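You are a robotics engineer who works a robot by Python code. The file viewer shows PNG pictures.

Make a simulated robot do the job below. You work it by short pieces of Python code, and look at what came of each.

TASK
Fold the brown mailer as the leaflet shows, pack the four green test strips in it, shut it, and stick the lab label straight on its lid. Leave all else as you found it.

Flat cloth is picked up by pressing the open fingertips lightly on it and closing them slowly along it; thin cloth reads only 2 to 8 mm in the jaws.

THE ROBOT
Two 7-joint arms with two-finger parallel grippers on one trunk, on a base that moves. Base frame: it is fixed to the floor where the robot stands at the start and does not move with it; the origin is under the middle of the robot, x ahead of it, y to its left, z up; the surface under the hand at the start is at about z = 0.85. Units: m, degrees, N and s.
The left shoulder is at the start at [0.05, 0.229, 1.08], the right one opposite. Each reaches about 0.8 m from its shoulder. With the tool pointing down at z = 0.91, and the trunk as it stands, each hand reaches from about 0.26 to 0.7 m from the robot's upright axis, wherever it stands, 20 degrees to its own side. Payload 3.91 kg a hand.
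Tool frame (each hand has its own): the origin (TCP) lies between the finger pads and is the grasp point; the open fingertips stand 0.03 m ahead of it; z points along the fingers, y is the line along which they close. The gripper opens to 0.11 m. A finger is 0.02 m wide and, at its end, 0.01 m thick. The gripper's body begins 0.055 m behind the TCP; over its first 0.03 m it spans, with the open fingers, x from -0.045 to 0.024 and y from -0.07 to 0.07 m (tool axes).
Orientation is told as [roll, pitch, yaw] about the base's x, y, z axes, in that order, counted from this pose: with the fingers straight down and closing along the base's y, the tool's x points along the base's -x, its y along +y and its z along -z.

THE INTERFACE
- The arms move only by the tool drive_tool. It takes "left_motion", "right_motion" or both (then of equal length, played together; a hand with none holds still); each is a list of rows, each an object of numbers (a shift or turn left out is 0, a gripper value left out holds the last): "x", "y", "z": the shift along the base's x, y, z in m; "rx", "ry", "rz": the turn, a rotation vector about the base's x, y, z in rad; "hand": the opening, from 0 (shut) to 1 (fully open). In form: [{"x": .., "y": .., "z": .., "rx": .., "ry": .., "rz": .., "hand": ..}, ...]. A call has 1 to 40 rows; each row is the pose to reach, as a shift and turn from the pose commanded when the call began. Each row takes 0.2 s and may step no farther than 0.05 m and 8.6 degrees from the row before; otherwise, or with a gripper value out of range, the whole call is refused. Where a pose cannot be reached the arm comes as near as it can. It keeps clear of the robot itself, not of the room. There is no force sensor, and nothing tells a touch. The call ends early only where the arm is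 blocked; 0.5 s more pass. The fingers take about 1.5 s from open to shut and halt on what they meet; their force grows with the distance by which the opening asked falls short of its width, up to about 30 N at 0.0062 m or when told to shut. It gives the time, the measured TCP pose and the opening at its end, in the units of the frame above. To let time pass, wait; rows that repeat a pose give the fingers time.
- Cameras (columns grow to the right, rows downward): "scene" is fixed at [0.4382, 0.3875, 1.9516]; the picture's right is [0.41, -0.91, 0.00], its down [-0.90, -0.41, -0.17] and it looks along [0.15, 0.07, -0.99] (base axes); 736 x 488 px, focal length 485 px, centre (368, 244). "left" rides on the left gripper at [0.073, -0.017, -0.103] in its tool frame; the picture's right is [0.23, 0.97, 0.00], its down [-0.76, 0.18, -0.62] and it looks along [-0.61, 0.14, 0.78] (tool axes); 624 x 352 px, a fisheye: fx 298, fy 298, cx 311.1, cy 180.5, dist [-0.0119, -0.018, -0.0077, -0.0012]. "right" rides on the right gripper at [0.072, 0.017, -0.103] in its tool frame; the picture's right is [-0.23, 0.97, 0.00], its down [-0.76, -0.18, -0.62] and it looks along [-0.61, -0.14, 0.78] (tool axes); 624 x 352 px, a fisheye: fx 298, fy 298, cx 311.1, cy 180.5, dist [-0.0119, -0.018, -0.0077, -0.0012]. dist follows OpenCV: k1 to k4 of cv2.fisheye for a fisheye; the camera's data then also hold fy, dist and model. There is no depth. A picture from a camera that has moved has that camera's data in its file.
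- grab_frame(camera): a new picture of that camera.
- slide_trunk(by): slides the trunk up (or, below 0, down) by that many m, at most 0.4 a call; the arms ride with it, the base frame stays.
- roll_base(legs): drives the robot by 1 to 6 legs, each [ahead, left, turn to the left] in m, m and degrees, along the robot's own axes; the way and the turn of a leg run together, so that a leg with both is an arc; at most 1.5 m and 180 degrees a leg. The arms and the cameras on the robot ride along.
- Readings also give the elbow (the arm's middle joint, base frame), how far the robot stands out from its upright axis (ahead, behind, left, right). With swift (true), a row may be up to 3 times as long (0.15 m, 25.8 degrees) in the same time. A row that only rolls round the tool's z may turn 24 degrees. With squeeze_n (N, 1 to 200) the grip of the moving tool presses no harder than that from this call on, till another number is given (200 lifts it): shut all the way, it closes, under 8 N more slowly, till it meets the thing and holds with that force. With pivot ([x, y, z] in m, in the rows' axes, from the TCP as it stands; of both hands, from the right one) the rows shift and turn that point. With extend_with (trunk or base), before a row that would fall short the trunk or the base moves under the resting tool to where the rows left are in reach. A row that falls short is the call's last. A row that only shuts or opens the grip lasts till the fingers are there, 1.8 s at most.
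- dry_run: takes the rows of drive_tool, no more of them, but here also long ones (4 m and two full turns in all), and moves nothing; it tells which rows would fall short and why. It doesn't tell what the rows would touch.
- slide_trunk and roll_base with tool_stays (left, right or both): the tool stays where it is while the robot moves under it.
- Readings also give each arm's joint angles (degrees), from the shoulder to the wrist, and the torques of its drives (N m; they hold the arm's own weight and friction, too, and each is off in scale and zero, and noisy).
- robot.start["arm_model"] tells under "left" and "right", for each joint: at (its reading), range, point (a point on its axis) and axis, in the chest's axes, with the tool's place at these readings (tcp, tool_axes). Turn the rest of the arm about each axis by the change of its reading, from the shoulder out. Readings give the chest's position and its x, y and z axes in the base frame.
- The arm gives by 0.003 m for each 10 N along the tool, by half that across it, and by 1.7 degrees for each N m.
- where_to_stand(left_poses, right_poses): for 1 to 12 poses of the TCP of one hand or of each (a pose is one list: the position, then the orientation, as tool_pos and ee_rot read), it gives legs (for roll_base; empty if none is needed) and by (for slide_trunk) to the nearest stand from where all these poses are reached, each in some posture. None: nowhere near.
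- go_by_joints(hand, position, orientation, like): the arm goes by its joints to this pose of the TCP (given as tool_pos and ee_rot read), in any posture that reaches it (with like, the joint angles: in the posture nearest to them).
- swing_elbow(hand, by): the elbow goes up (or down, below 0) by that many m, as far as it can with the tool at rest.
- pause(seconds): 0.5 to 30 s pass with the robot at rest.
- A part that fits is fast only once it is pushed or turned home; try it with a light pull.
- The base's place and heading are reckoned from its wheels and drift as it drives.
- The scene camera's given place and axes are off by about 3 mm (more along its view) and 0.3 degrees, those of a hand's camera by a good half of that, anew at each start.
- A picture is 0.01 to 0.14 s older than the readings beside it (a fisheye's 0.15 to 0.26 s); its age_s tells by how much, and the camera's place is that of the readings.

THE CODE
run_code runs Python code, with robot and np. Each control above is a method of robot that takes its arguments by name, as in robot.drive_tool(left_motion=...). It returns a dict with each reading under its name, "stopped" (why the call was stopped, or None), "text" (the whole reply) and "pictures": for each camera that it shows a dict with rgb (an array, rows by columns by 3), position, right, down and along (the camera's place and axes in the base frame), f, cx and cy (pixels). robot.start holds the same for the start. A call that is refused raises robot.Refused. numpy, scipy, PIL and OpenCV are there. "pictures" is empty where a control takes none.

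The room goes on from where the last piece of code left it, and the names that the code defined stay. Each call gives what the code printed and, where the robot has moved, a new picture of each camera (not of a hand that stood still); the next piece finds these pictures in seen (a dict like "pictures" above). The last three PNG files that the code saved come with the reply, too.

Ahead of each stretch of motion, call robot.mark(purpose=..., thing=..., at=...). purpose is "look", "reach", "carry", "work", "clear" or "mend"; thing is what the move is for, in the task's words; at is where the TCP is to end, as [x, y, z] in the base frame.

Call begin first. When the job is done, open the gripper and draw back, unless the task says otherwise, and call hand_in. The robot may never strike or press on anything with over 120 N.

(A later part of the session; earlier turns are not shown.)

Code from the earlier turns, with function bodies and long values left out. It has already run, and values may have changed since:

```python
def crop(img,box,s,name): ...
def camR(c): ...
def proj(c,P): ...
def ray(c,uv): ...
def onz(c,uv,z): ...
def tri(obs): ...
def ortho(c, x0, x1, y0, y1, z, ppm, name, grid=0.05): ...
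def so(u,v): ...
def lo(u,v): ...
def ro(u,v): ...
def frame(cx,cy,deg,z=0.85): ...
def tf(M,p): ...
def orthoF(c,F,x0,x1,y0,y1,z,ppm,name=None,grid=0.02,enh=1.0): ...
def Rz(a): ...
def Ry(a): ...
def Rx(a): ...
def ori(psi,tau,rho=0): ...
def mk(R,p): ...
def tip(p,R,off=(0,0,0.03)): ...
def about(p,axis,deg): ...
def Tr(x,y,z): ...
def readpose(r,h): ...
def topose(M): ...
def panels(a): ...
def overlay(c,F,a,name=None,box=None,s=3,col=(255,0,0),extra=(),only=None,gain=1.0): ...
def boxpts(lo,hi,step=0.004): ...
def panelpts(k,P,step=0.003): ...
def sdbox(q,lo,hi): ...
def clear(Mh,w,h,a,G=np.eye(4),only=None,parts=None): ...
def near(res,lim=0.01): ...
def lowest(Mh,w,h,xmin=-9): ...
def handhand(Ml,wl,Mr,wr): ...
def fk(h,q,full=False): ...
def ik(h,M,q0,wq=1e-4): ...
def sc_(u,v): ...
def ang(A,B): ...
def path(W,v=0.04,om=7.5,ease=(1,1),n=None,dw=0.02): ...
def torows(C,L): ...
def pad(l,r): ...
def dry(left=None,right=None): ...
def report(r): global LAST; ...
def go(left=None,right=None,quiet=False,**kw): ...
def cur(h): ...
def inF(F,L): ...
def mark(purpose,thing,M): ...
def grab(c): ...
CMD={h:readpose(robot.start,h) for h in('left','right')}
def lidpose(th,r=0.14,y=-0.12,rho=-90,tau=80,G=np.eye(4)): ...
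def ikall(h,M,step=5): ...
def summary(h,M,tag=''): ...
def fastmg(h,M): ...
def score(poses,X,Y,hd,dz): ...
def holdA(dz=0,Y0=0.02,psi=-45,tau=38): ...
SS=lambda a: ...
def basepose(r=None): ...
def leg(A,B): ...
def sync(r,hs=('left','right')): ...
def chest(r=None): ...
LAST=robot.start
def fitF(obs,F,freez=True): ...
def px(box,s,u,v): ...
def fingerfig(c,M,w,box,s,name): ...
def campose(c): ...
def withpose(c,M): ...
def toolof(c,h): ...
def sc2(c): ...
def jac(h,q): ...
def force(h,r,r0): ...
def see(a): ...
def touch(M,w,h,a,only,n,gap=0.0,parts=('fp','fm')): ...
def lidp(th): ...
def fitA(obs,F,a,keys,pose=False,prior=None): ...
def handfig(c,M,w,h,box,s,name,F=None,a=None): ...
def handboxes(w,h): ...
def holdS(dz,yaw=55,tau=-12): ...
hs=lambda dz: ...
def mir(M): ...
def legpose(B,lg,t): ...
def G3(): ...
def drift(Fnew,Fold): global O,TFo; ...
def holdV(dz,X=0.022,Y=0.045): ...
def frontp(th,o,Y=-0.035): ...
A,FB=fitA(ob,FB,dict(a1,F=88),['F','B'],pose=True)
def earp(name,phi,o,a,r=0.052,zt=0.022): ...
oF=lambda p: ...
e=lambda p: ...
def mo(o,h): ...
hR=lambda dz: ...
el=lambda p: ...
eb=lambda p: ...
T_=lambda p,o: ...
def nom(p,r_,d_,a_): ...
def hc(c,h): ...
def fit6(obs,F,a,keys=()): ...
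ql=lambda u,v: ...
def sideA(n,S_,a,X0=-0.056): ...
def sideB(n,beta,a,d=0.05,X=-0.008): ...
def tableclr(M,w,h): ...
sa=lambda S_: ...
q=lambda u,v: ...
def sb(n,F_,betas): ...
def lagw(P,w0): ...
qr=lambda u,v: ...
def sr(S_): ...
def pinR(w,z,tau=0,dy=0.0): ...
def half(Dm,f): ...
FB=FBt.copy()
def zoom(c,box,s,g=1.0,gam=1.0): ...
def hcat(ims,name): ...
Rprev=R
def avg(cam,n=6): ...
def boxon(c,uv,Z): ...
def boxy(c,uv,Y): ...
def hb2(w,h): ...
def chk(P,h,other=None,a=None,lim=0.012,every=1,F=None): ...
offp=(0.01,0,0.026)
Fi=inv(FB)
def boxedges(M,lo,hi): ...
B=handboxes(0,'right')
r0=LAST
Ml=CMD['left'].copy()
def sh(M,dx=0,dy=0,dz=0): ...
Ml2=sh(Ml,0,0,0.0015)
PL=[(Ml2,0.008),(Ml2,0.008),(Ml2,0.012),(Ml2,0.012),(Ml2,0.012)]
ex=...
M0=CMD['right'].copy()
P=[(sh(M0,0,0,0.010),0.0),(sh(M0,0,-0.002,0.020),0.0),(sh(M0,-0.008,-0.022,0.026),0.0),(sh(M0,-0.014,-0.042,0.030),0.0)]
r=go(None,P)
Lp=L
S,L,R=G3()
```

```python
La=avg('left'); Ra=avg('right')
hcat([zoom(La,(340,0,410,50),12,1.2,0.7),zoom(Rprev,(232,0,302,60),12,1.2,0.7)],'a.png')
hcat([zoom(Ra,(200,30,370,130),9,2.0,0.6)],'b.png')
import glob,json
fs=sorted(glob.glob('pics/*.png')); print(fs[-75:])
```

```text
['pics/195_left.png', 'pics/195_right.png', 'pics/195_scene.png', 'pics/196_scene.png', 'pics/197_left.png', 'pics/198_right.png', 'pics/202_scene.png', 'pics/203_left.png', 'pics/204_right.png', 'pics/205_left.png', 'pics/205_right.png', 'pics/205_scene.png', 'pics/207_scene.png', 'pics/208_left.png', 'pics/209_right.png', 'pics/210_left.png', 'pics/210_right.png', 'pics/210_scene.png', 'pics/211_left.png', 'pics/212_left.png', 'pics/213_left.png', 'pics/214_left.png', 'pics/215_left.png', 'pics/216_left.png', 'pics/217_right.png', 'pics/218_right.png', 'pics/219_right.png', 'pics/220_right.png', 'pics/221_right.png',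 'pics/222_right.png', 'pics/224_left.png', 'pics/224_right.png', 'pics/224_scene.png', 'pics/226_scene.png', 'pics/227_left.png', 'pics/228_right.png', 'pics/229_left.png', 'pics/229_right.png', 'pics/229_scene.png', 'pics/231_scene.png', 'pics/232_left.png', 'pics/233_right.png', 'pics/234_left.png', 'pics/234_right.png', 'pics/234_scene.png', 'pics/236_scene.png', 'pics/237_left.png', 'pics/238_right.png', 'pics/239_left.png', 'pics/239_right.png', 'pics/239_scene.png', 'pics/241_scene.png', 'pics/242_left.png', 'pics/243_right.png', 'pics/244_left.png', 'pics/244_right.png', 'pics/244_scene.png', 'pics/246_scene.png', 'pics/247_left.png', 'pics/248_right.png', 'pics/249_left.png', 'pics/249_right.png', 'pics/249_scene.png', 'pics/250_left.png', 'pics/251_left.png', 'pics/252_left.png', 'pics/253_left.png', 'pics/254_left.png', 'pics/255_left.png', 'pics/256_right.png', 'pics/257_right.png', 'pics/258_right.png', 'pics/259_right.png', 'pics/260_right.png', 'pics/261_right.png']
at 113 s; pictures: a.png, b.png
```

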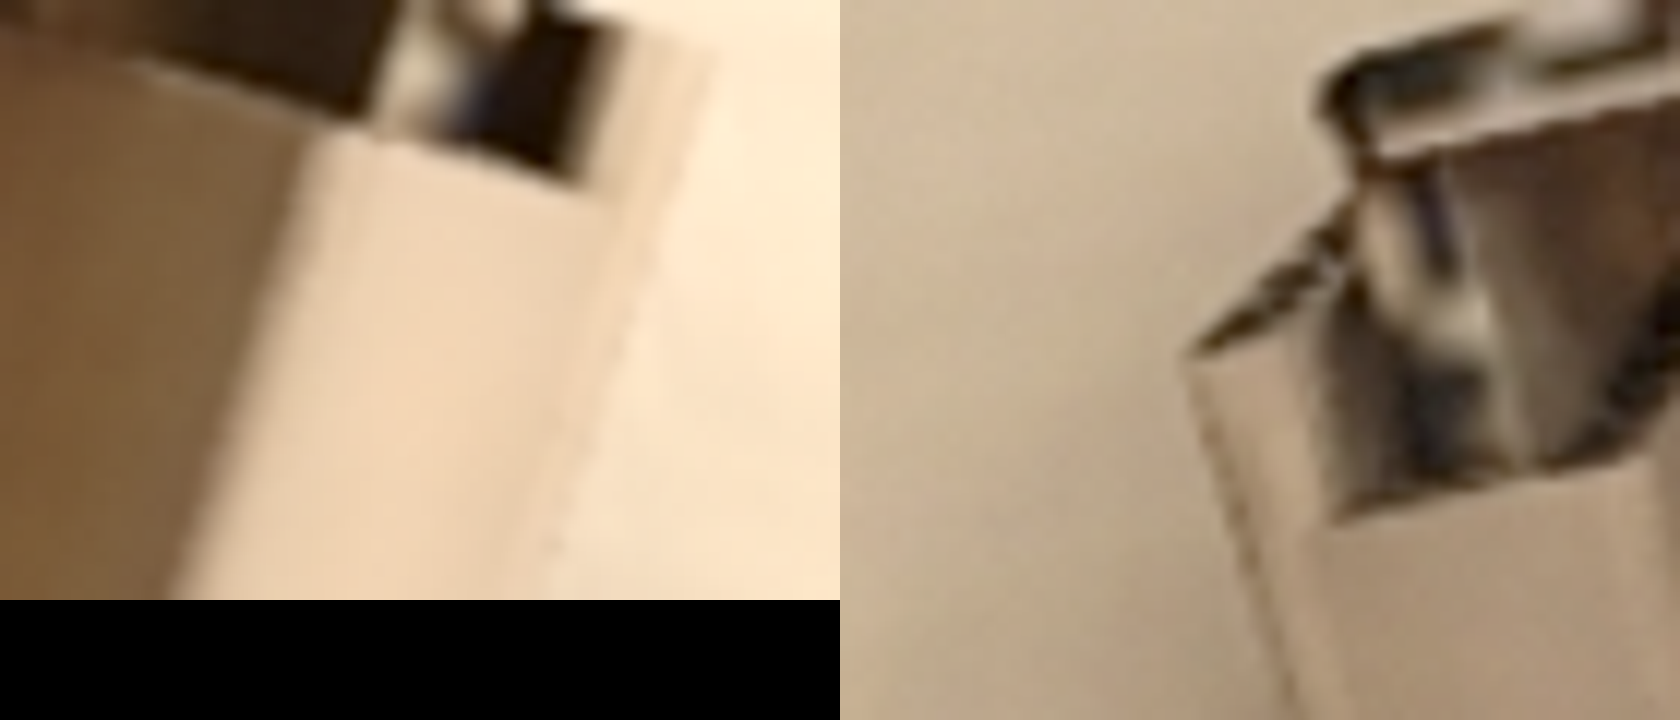

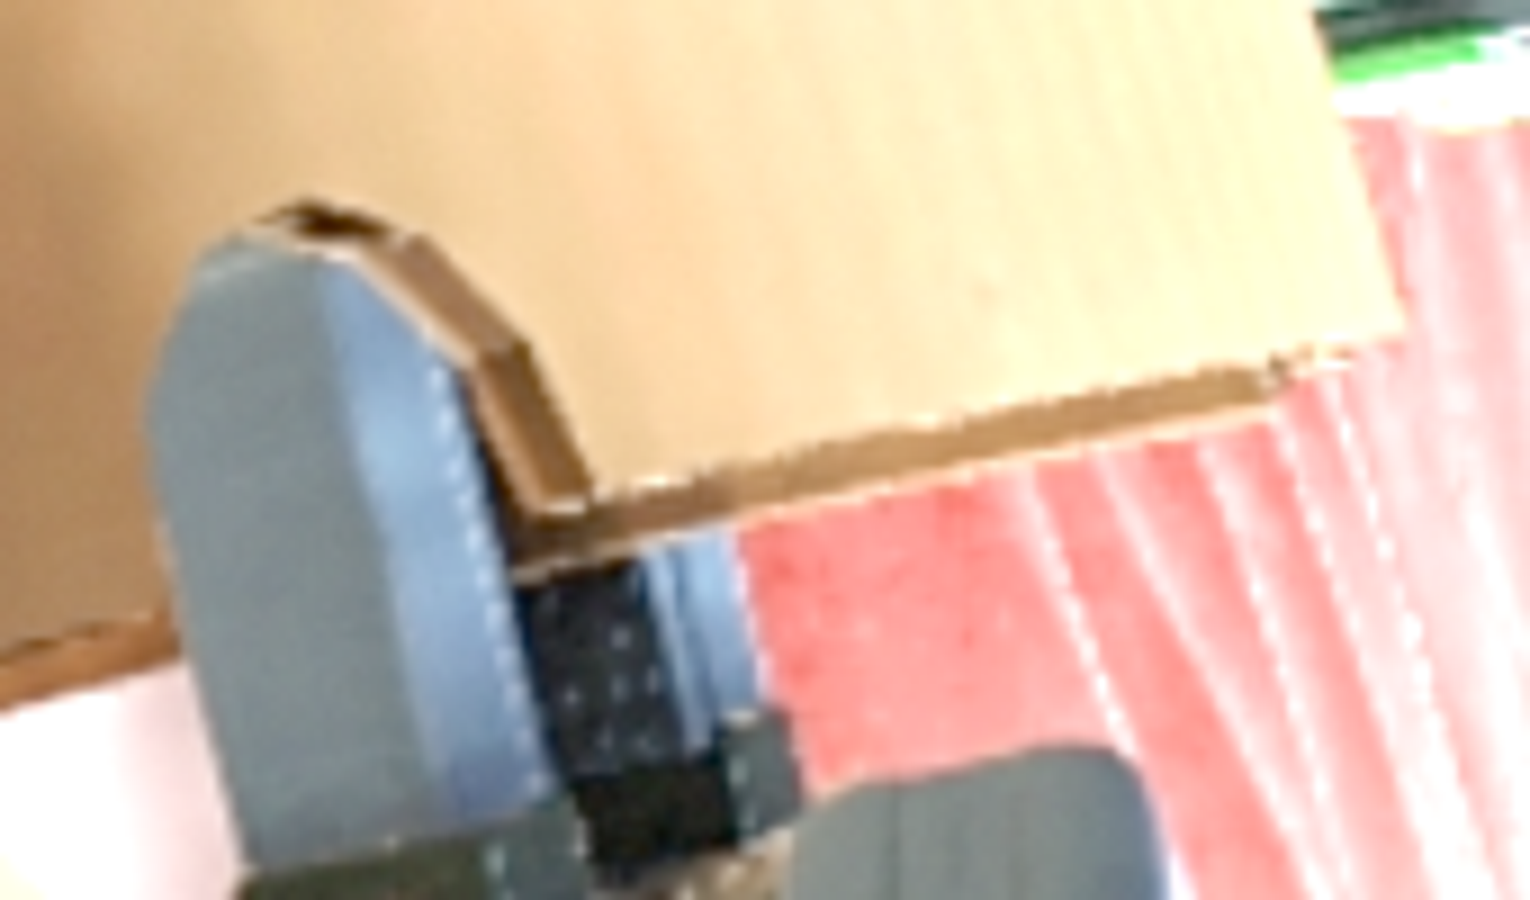

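```python
Mp=sh(CMD['right'],0.014,0.042,-0.030)
Mq=sh(Mp,0,-0.004,0.011)
P=[(sh(Mq,-0.008,-0.022,0.016),0.0),(sh(Mq,-0.001,-0.003,0.010),0.0),(sh(Mq,0,0,0.005),0.0),(Mq,0.0)]
PL=[(CMD['left'],0.0105)]
mark('mend','brown mailer, left side wall',P[-1][0])
r=go(PL,P)
Lp=L; S,L,R=G3()
print(tf(Fi@R['tool'],offp).round(4),force('right',r,r0))
ex=[]
for k in('fp','fm'): ex+=boxedges(R['tool'],*B[k])
hcat([overlay(L,FB,None,None,(240,0,420,230),4.5,extra=ex,gain=1.3),zoom(R,(200,50,400,230),4.5,1.8,0.7)],'a.png')
```

```text
t=114.8 stopped=None
 left err mm [-0.1  0.1 -0. ] 0.2deg open 0.0104 q [  80   30  -92   72  -96   81 -136] tq [17.4  0.4  6.2  1.9  0.1  0.1  0.1]
 right err mm [-0.6 -1.1 -1.2] 0.2deg open 0.0000 q [  71   16  -99   85 -134    3 -153] tq [15.  -3.4  8.7  1.8 -0.  -0.4  0.4]
[-0.0551  0.1053  0.0752] [ 1.641   4.1824 -2.635 ]
at 115 s; pictures: scene, right, left, a.png
```

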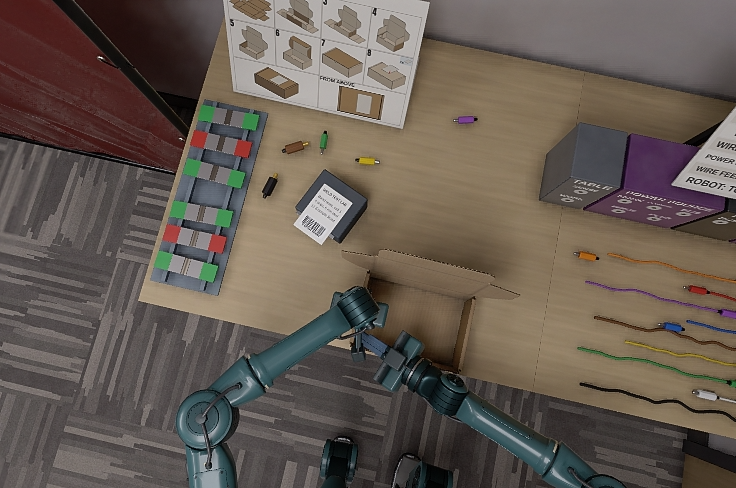

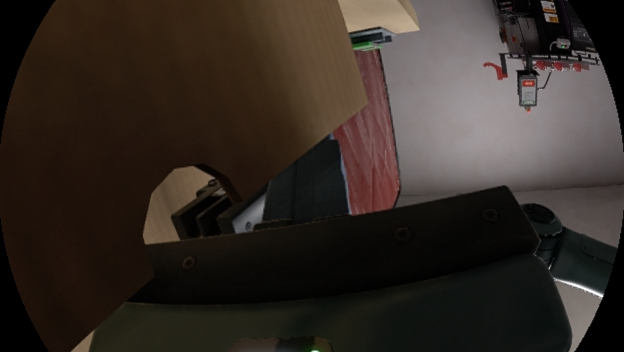

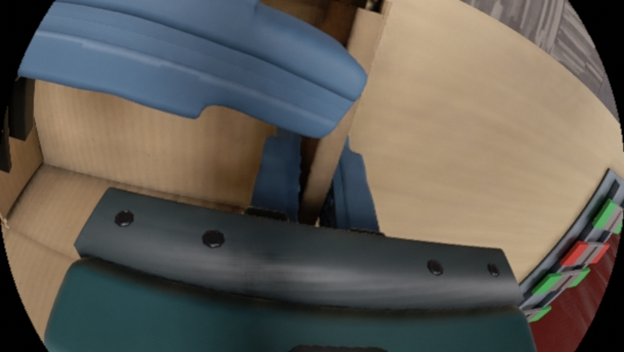

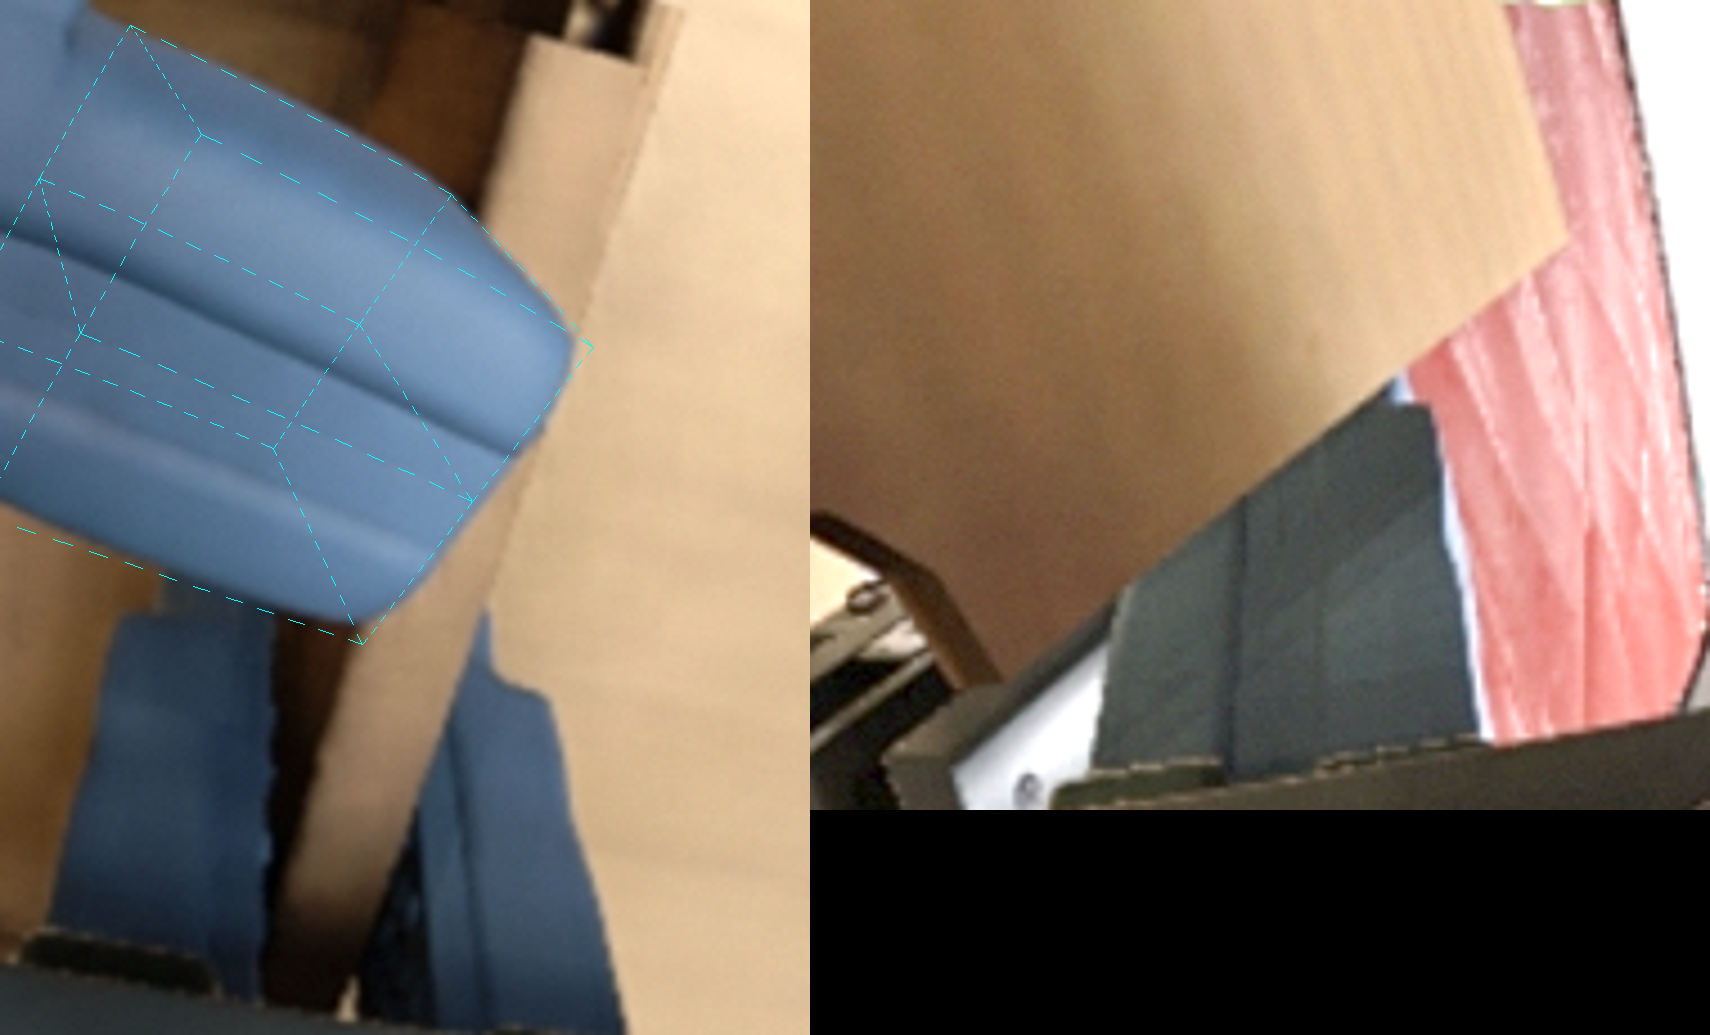

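```python
Mq=CMD['right'].copy()
P=[(sh(Mq,0,0,0.007),0.0),(sh(Mq,0,0.0055,0.008),0.0),(sh(Mq,0,0.0055,0.003),0.0),(sh(Mq,0,0.0055,-0.001),0.0)]
mark('mend','brown mailer, left side wall',P[-1][0])
r=go(None,P)
Lp=L; S,L,R=G3()
print(tf(Fi@R['tool'],offp).round(4),force('right',r,r0))
ex=[]
for k in('fp','fm'): ex+=boxedges(R['tool'],*B[k])
hcat([zoom(Lp,(240,0,420,230),4.5,1.3),overlay(L,FB,None,None,(240,0,420,230),4.5,extra=ex,gain=1.3)],'a.png')
```

```text
t=116.0 stopped=None
 left err mm [-0.8  0.   2.2] 0.1deg open 0.0101 q [  80   30  -92   72  -96   81 -136] tq [16.3  0.2  5.9  1.3 -0.   0.1  0.1]
 right err mm [1.5 1.1 5.1] 0.6deg open 0.0000 q [  71   15  -98   84 -134    3 -153] tq [11.6 -1.1  5.5  0.7 -0.1  0.4  0.4]
[-0.0536  0.113   0.0793] [ 0.7766 -0.1077 -8.24  ]
at 116 s; pictures: scene, right, a.png
```

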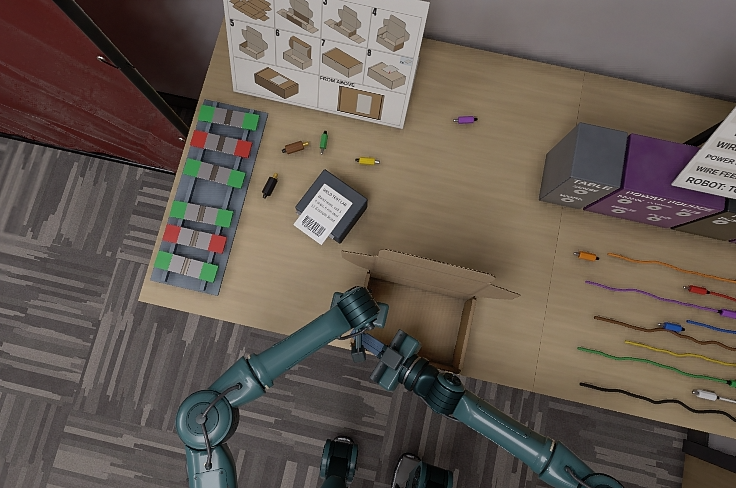

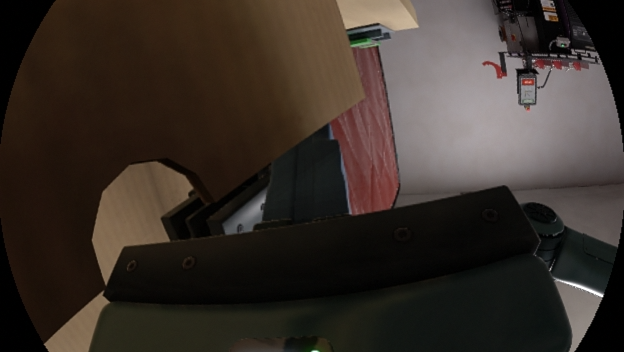

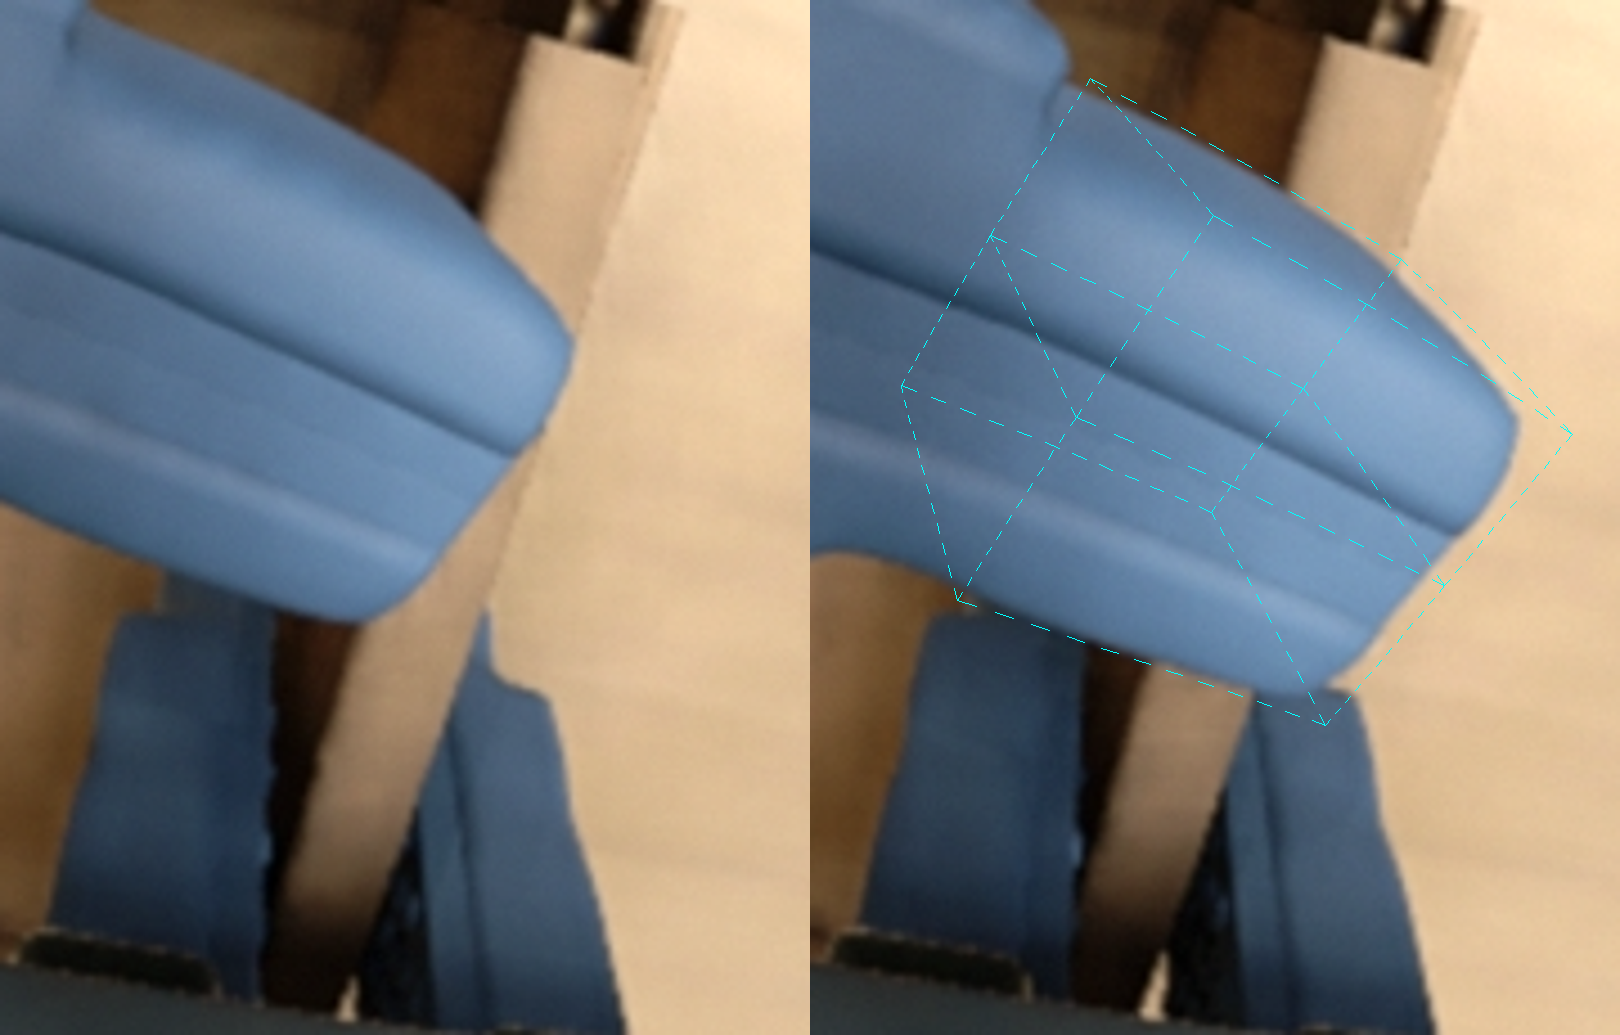

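```python
Mq=CMD['right'].copy()
P=[(sh(Mq,0,-0.001,0.0055),0.0),(sh(Mq,0,-0.003,0.0055),0.0),(sh(Mq,0,-0.0035,-0.001),0.0),(sh(Mq,0,-0.0045,-0.007),0.0),(sh(Mq,0,-0.005,-0.012),0.0)]
mark('mend','brown mailer, left side wall',P[-1][0])
r=go(None,P)
Lp=L; S,L,R=G3()
print(tf(Fi@R['tool'],offp).round(4),force('right',r,r0))
ex=[]
for k in('fp','fm'): ex+=boxedges(R['tool'],*B[k])
hcat([zoom(Lp,(240,0,420,230),4.5,1.3),overlay(L,FB,None,None,(240,0,420,230),4.5,extra=ex,gain=1.3)],'a.png')
```

```text
t=117.4 stopped=None
 left err mm [-1.1  0.9  2.4] 0.1deg open 0.0107 q [  80   30  -92   72  -96   81 -137] tq [16.3 -0.5  6.   1.8  0.3  0.1  0.1]
 right err mm [ 0.9 -0.1 12.4] 1.8deg open 0.0000 q [  70   16  -99   83 -135    1 -154] tq [ 5.  -0.2 -3.  -1.9 -0.3  2.   0.1]
[-0.053   0.1066  0.0742] [  1.2122   3.0732 -24.3833]
at 117 s; pictures: scene, right, a.png
```

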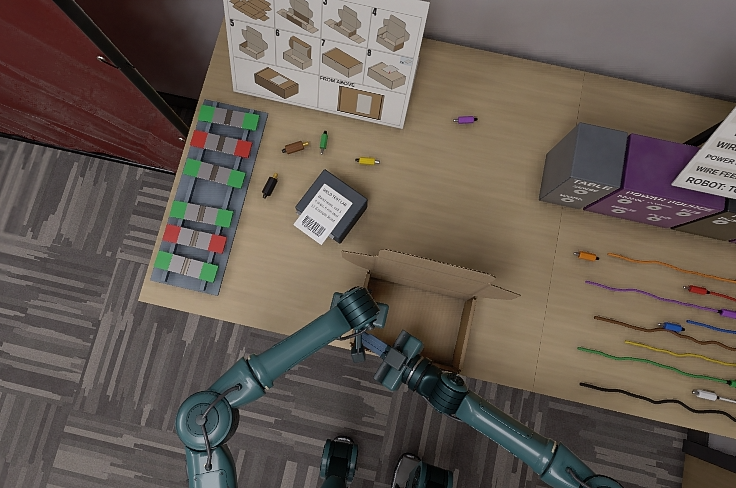

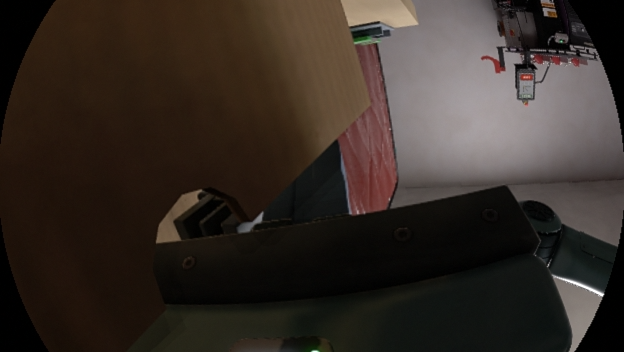

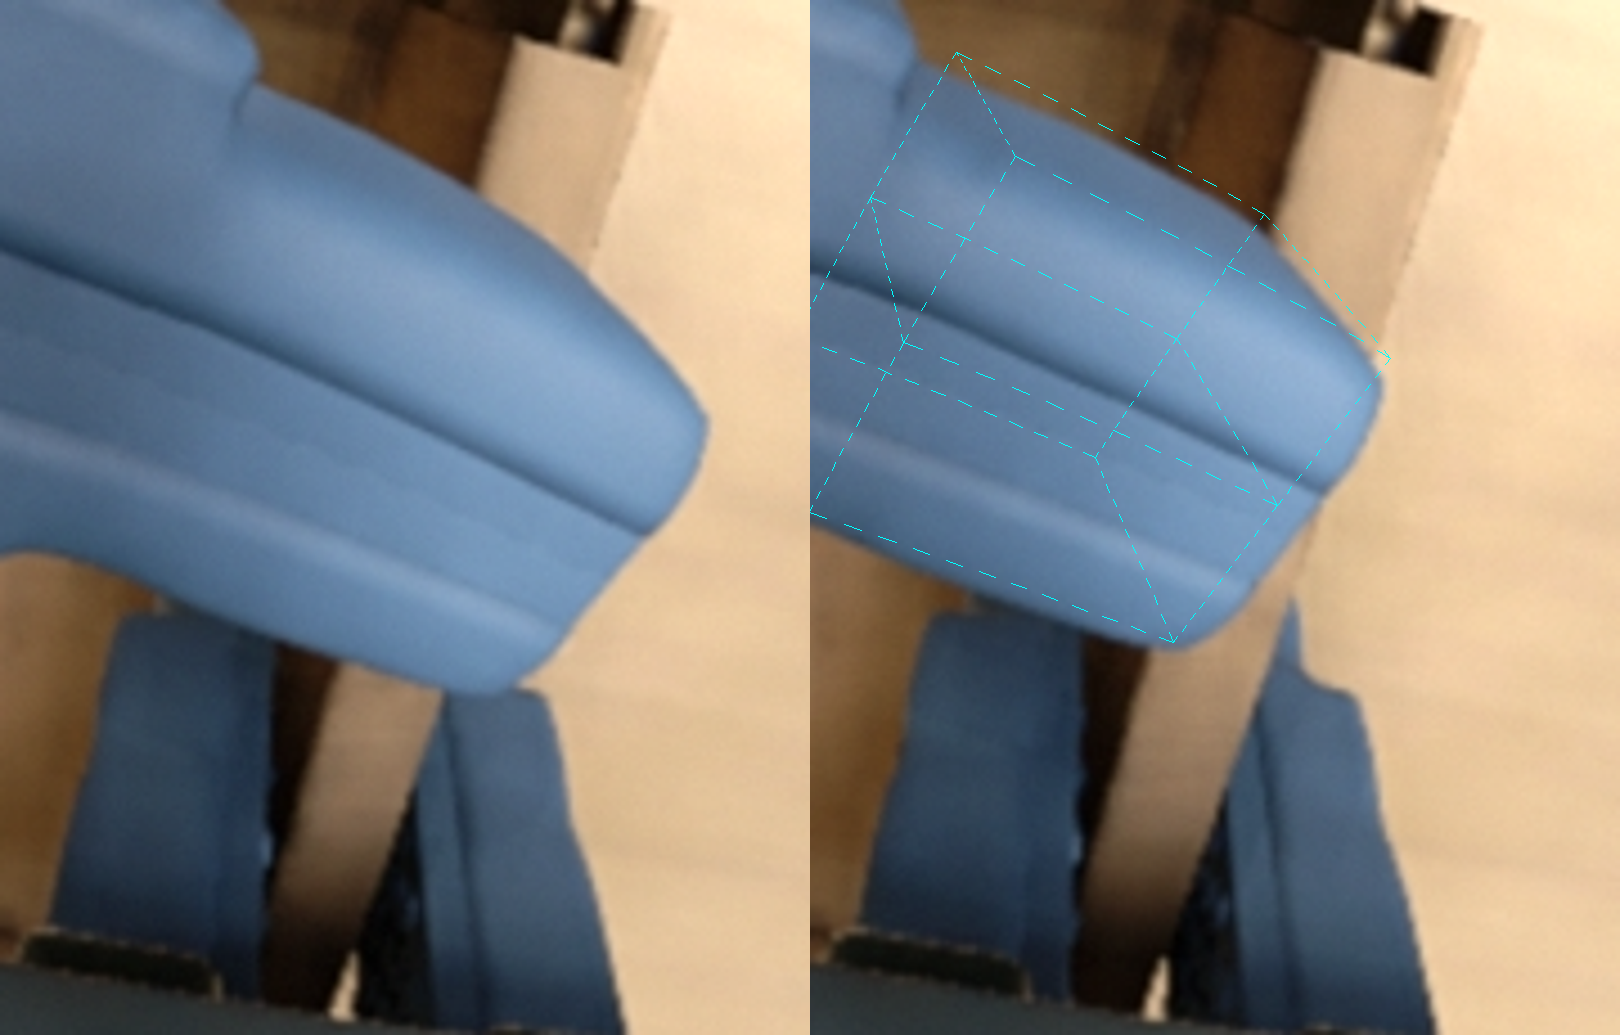

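```python
print(near(clear(Fi@R['tool'],0,'right',A),0.012))
Ra=avg('right',4); La=avg('left',4)
hcat([zoom(Ra,(100,130,330,330),4.5,2.5,0.6),zoom(La,(0,0,120,200),4.5,1.3,0.7)],'a.png')
hcat([zoom(Lp,(305,0,395,50),10,1.4,0.7),zoom(La,(305,0,395,50),10,1.4,0.7)],'b.png')
```

```text
{'fp/topL': -3.2, 'fp/inL': -3.2, 'fp/eFL': -0.6, 'fm/inL': -0.5, 'fm/topL': -0.5, 'fp/outL': 2.5, 'fm/eFL': 2.6, 'wrist/front': 3.5, 'fm/outL': 5.7, 'body/front': 7.7, 'rp/front': 7.7, 'cam/front': 12.0}
at 117 s; pictures: a.png, b.png
```

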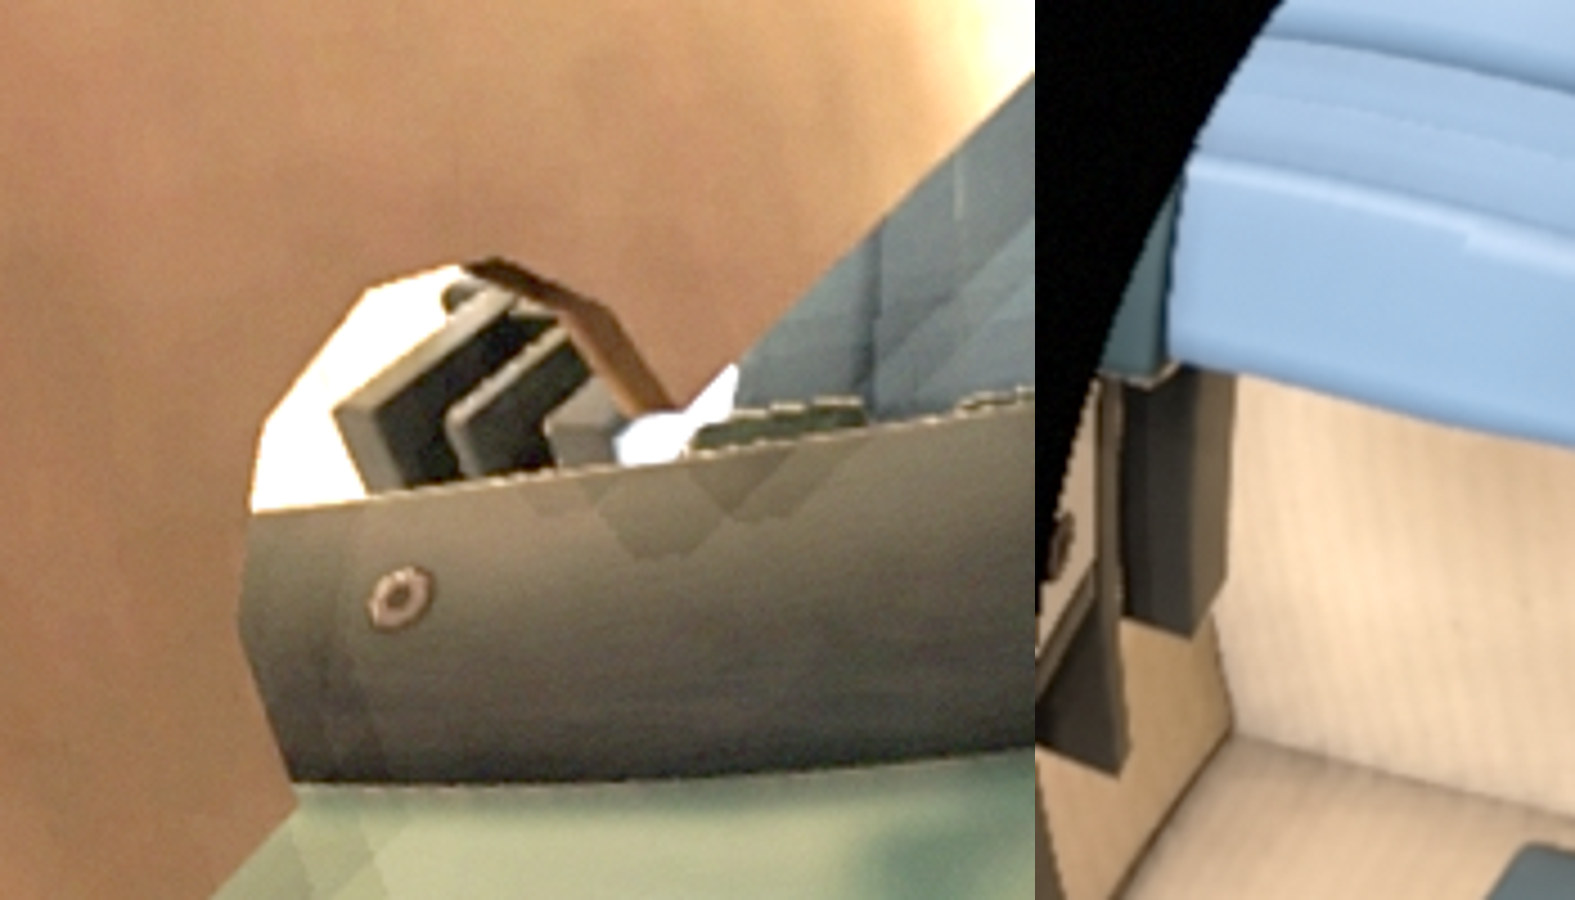

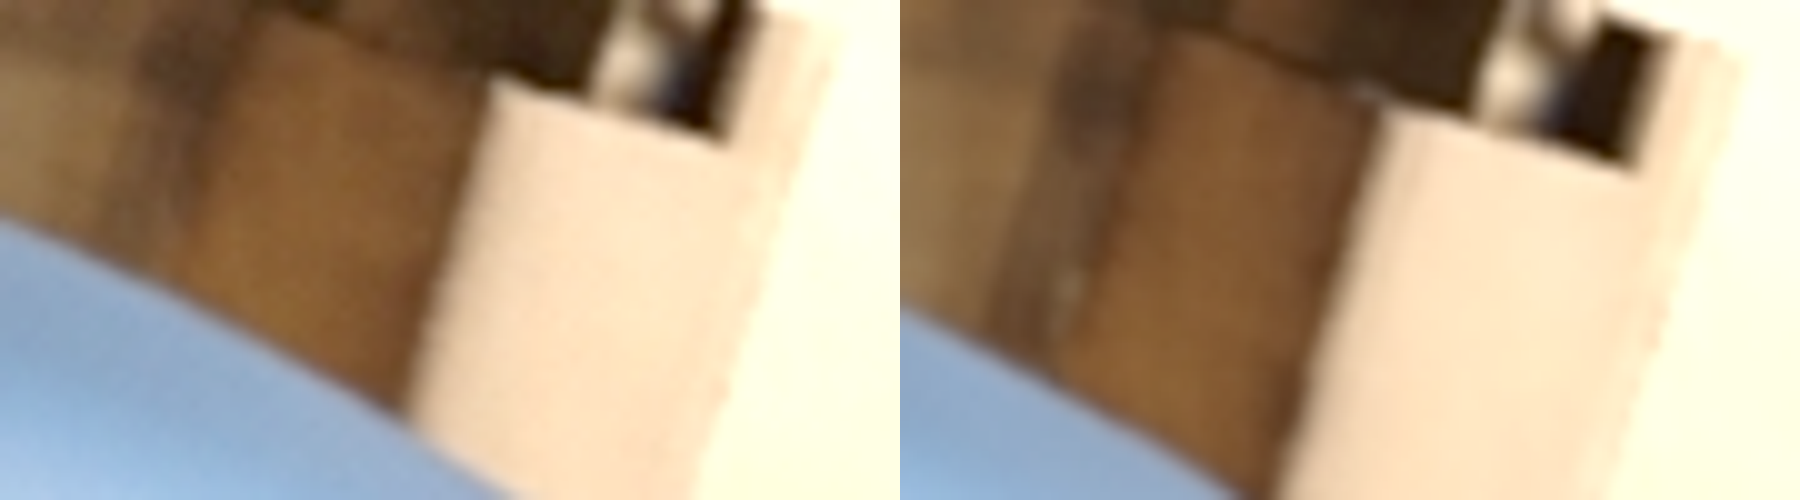

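```python
Ml=CMD['left'].copy(); Mq=CMD['right'].copy()
print([handhand(Fi@sh(L['tool'],0,0,-d),0.009,Fi@R['tool'],0.0) for d in (0,0.006,0.012)])
rL0=LAST
PL=[(Ml,0.0),(sh(Ml,0,0,-0.006),0.0),(sh(Ml,0,0,-0.013),0.0),(sh(Ml,0,0,-0.019),0.0)]
PR=[(sh(Mq,0,0.001,0),0.0),(sh(Mq,0,0.002,0),0.0)]
mark('mend','brown mailer, left side wall',PL[-1][0])
r=go(PL,PR)
Lp=La; S,L,R=G3(); La=avg('left',4)
print(tf(Fi@R['tool'],offp).round(4),force('right',r,r0),force('left',r,rL0),(Fi@L['tool'])[:3,3])
hcat([zoom(Lp,(240,0,420,230),4.5,1.3),zoom(La,(240,0,420,230),4.5,1.3)],'a.png')
hcat([zoom(Lp,(305,0,395,50),10,1.4,0.7),zoom(La,(305,0,395,50),10,1.4,0.7)],'b.png')
```

```text
[(0.0173, 'body/rm'), (0.0135, 'body/rm'), (0.0114, 'body/fm')]
t=118.7 stopped=None
 left err mm [-1.3  1.6 20. ] 0.3deg open 0.0094 q [  80   29  -92   72  -96   81 -137] tq [ 1.5 -2.8 -1.1  1.8  0.2 -1.9  0.2]
 right err mm [ 2.6 -2.3  9.8] 1.5deg open 0.0000 q [  70   15  -99   83 -135    1 -154] tq [ 6.3 -4.9 -0.5  1.1 -0.2  1.3  0.2]
[-0.054   0.1064  0.0724] [ -1.4643   9.7861 -20.542 ] [  6.7279  -4.5514 -32.3087] [-0.0081  0.1147  0.0531]
at 119 s; pictures: scene, a.png, b.png
```

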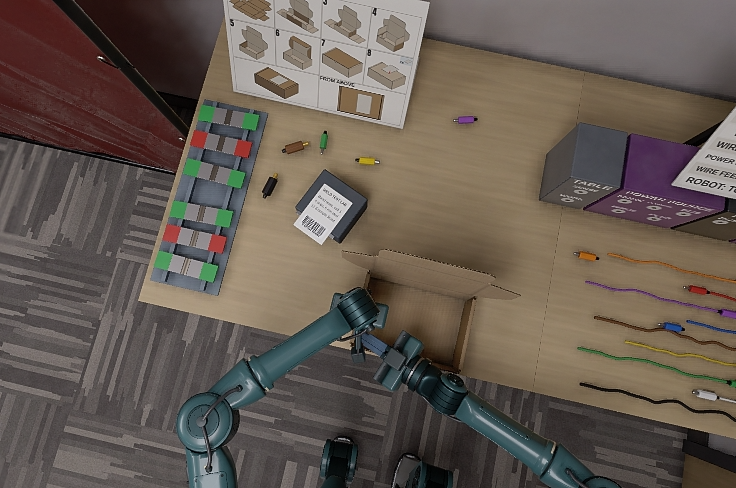

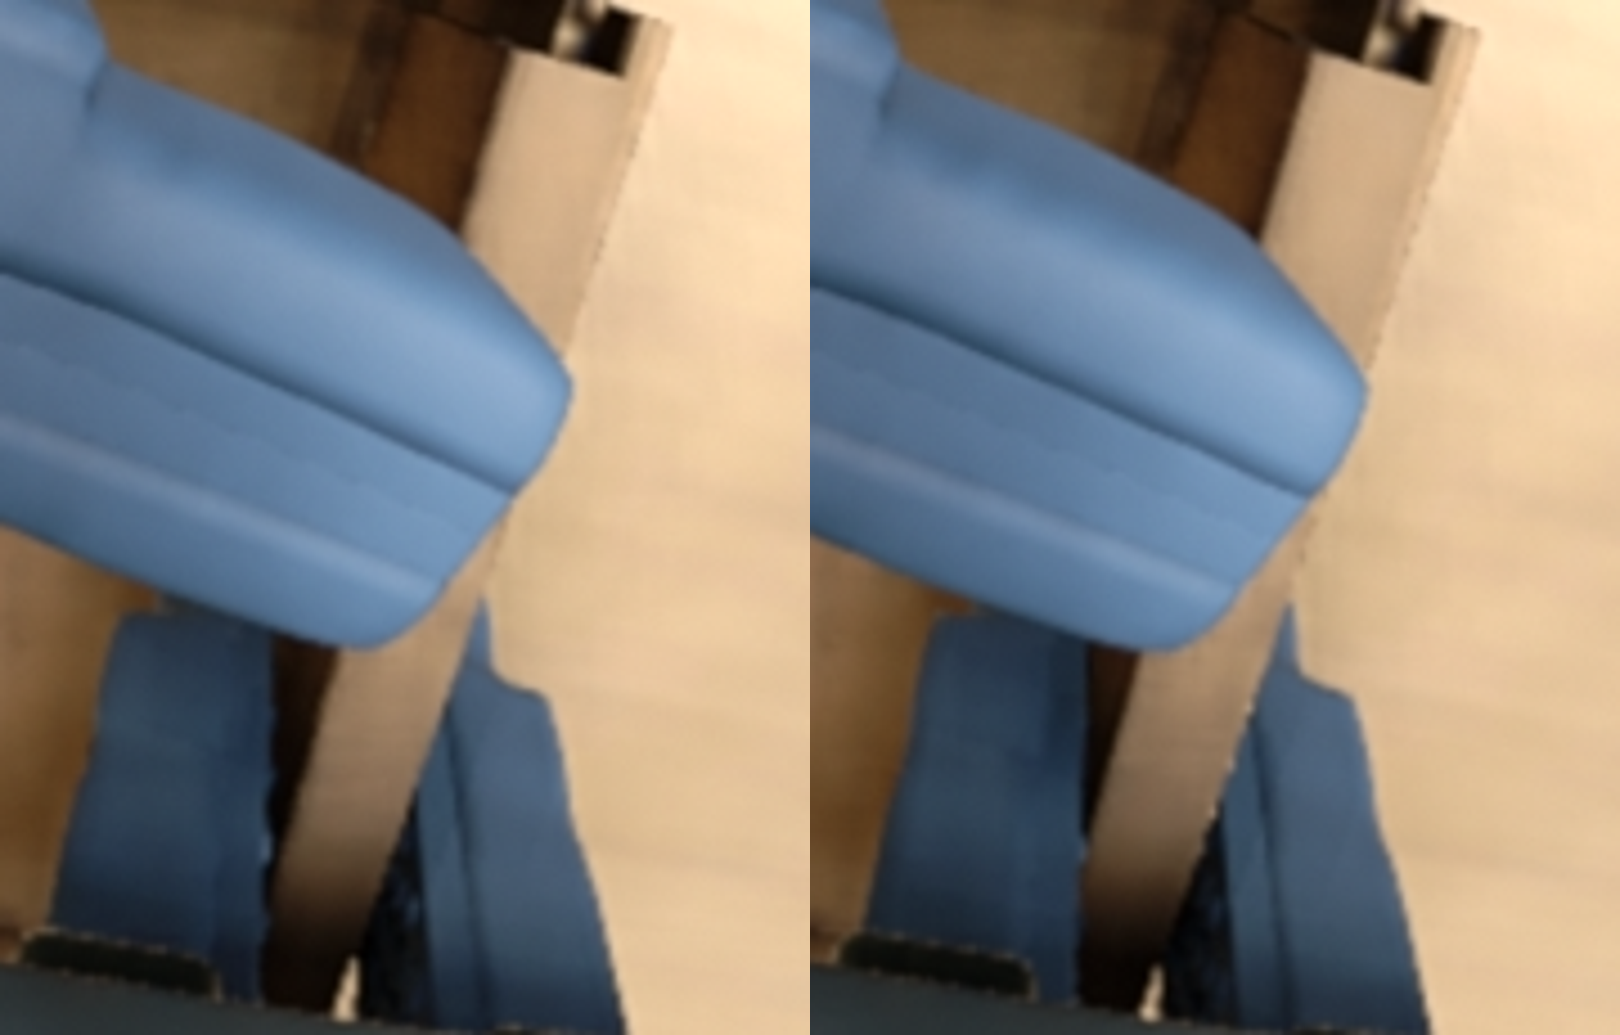

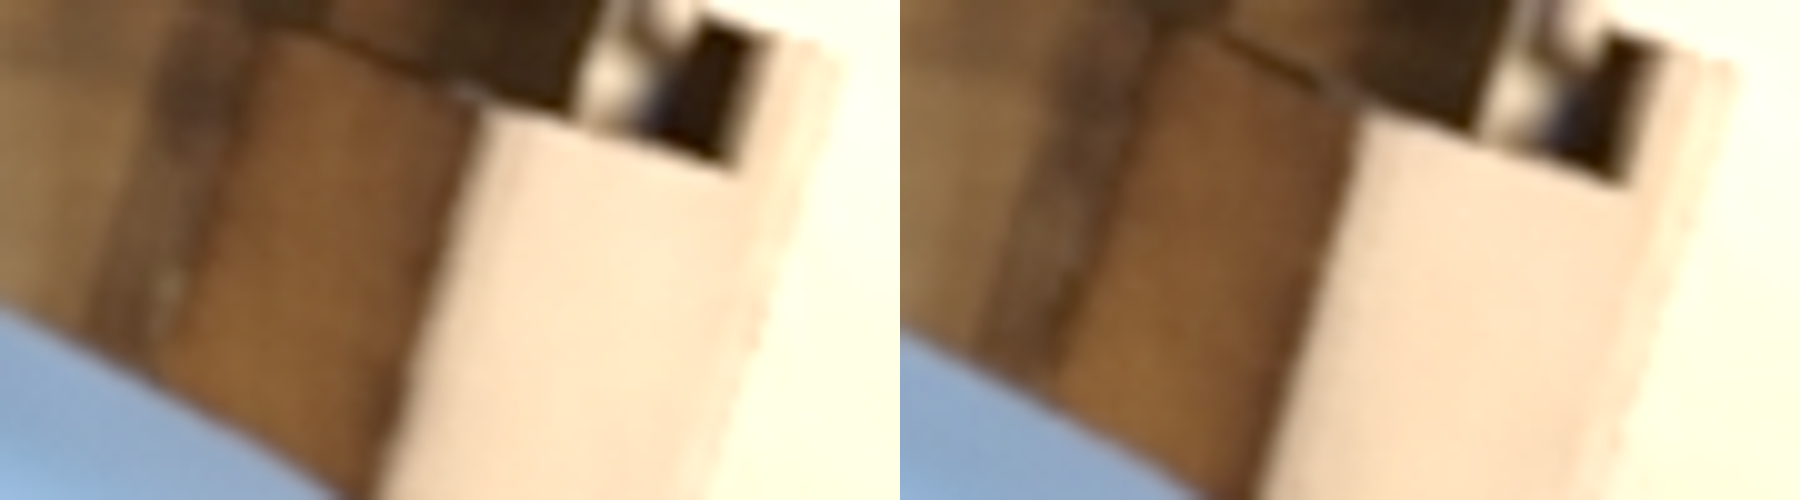

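```python
Ml=CMD['left'].copy()
PL=[(sh(Ml,0,0,-0.003),0.0),(sh(Ml,0,0,-0.005),0.0)]
mark('mend','brown mailer, left side wall',PL[-1][0])
r=go(PL,None)
Lp=La; S,L,R=G3(); La=avg('left',4)
print(tf(Fi@R['tool'],offp).round(4),force('right',r,r0),force('left',r,rL0),(Fi@L['tool'])[:3,3])
hcat([zoom(Lp,(305,0,395,50),10,1.4,0.7),zoom(La,(305,0,395,50),10,1.4,0.7)],'b.png')
```

```text
t=119.4 stopped=None
 left err mm [-1.2  1.5 24.6] 0.7deg open 0.0091 q [  80   29  -92   72  -96   80 -137] tq [-2.  -2.3 -2.6  1.1 -0.  -2.   0.2]
 right err mm [ 2.6 -2.2  9.5] 1.6deg open 0.0000 q [  70   15  -99   82 -135    1 -154] tq [ 6.4 -5.2 -0.5  1.6 -0.2  1.2  0.3]
[-0.0541  0.1064  0.0724] [ -2.4996   9.1408 -19.8528] [  8.2691  -3.8206 -39.6527] [-0.0071  0.1174  0.054 ]
at 119 s; pictures: scene, b.png
```

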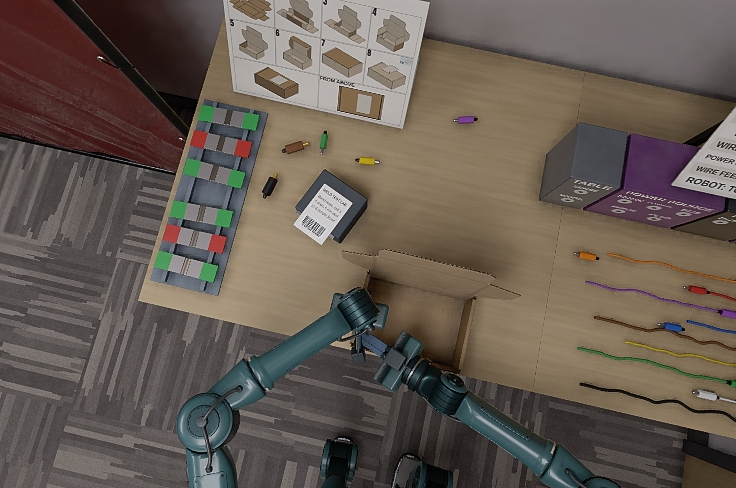

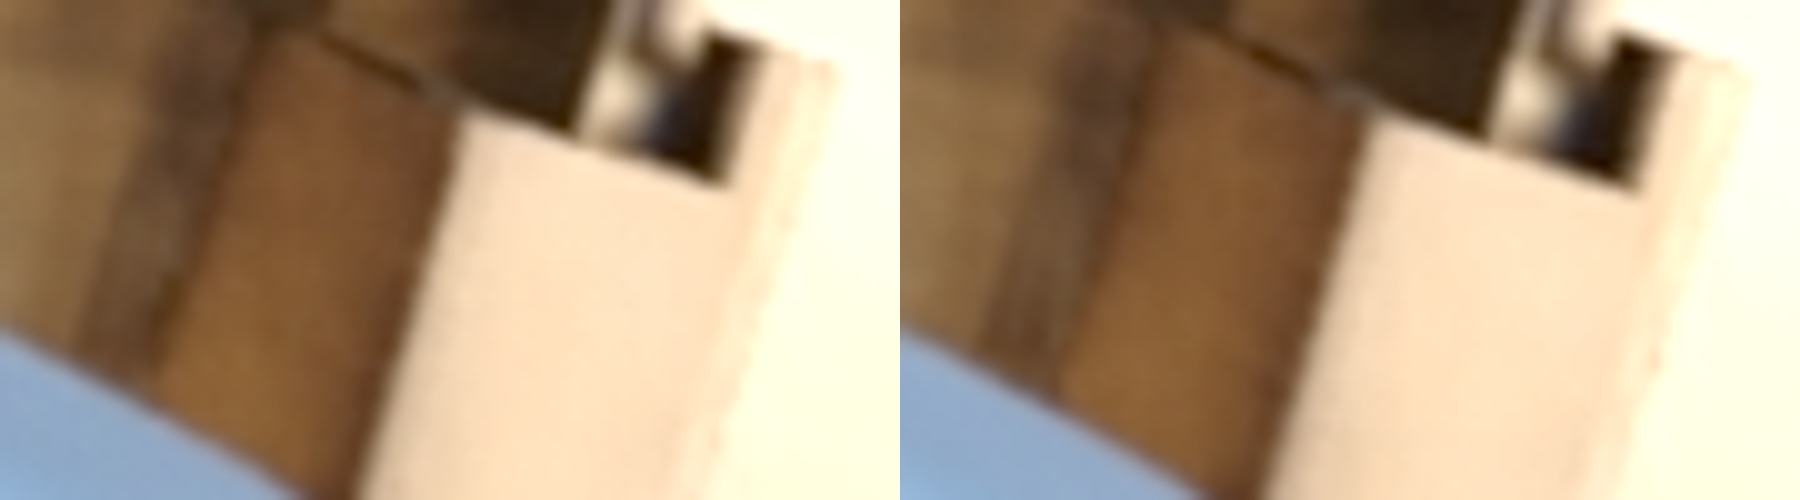

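```python
Ml=CMD['left'].copy(); Mq=CMD['right'].copy()
Mu=sh(Ml,0,0,0.0235)
PL=[(sh(Ml,0,0,0.012),0.0),(Mu,0.0),(Mu,0.0),(Mu,0.012),(Mu,0.020)]
PR=[(sh(Mq,0,-0.001,0),0.0),(sh(Mq,0,-0.0015,0),0.0)]
mark('clear','brown mailer, left side wall',Mu)
r=go(PL,PR,quiet=True)
Mq=CMD['right'].copy()
P=[(sh(Mq,0,0,0.010),0.0),(sh(Mq,0,-0.002,0.022),0.0),(sh(Mq,-0.008,-0.020,0.030),0.0),(sh(Mq,-0.014,-0.039,0.032),0.0)]
mark('clear','brown mailer, left side wall',P[-1][0])
r=go(None,P)
Lp=La; S,L,R=G3(); La=avg('left',4); Ra=avg('right',4)
hcat([zoom(Lp,(240,0,420,230),4.5,1.3),zoom(La,(240,0,420,230),4.5,1.3)],'a.png')
hcat([zoom(Ra,(200,30,370,130),9,2.0,0.6)],'b.png')
```

```text
t=122.6 stopped=None
 left err mm [-0.3  1.3 -0.4] 0.1deg open 0.0195 q [  80   30  -92   72  -96   81 -136] tq [16.2  0.2  5.8  1.2 -0.1  0.1  0.1]
 right err mm [ 1.5 -0.1 -0.3] 0.2deg open 0.0000 q [  72   24  -98   94 -135    5 -153] tq [14.3 -2.   9.9  2.7 -0.2 -0.5  0.4]
at 123 s; pictures: scene, right, left, a.png, b.png
```

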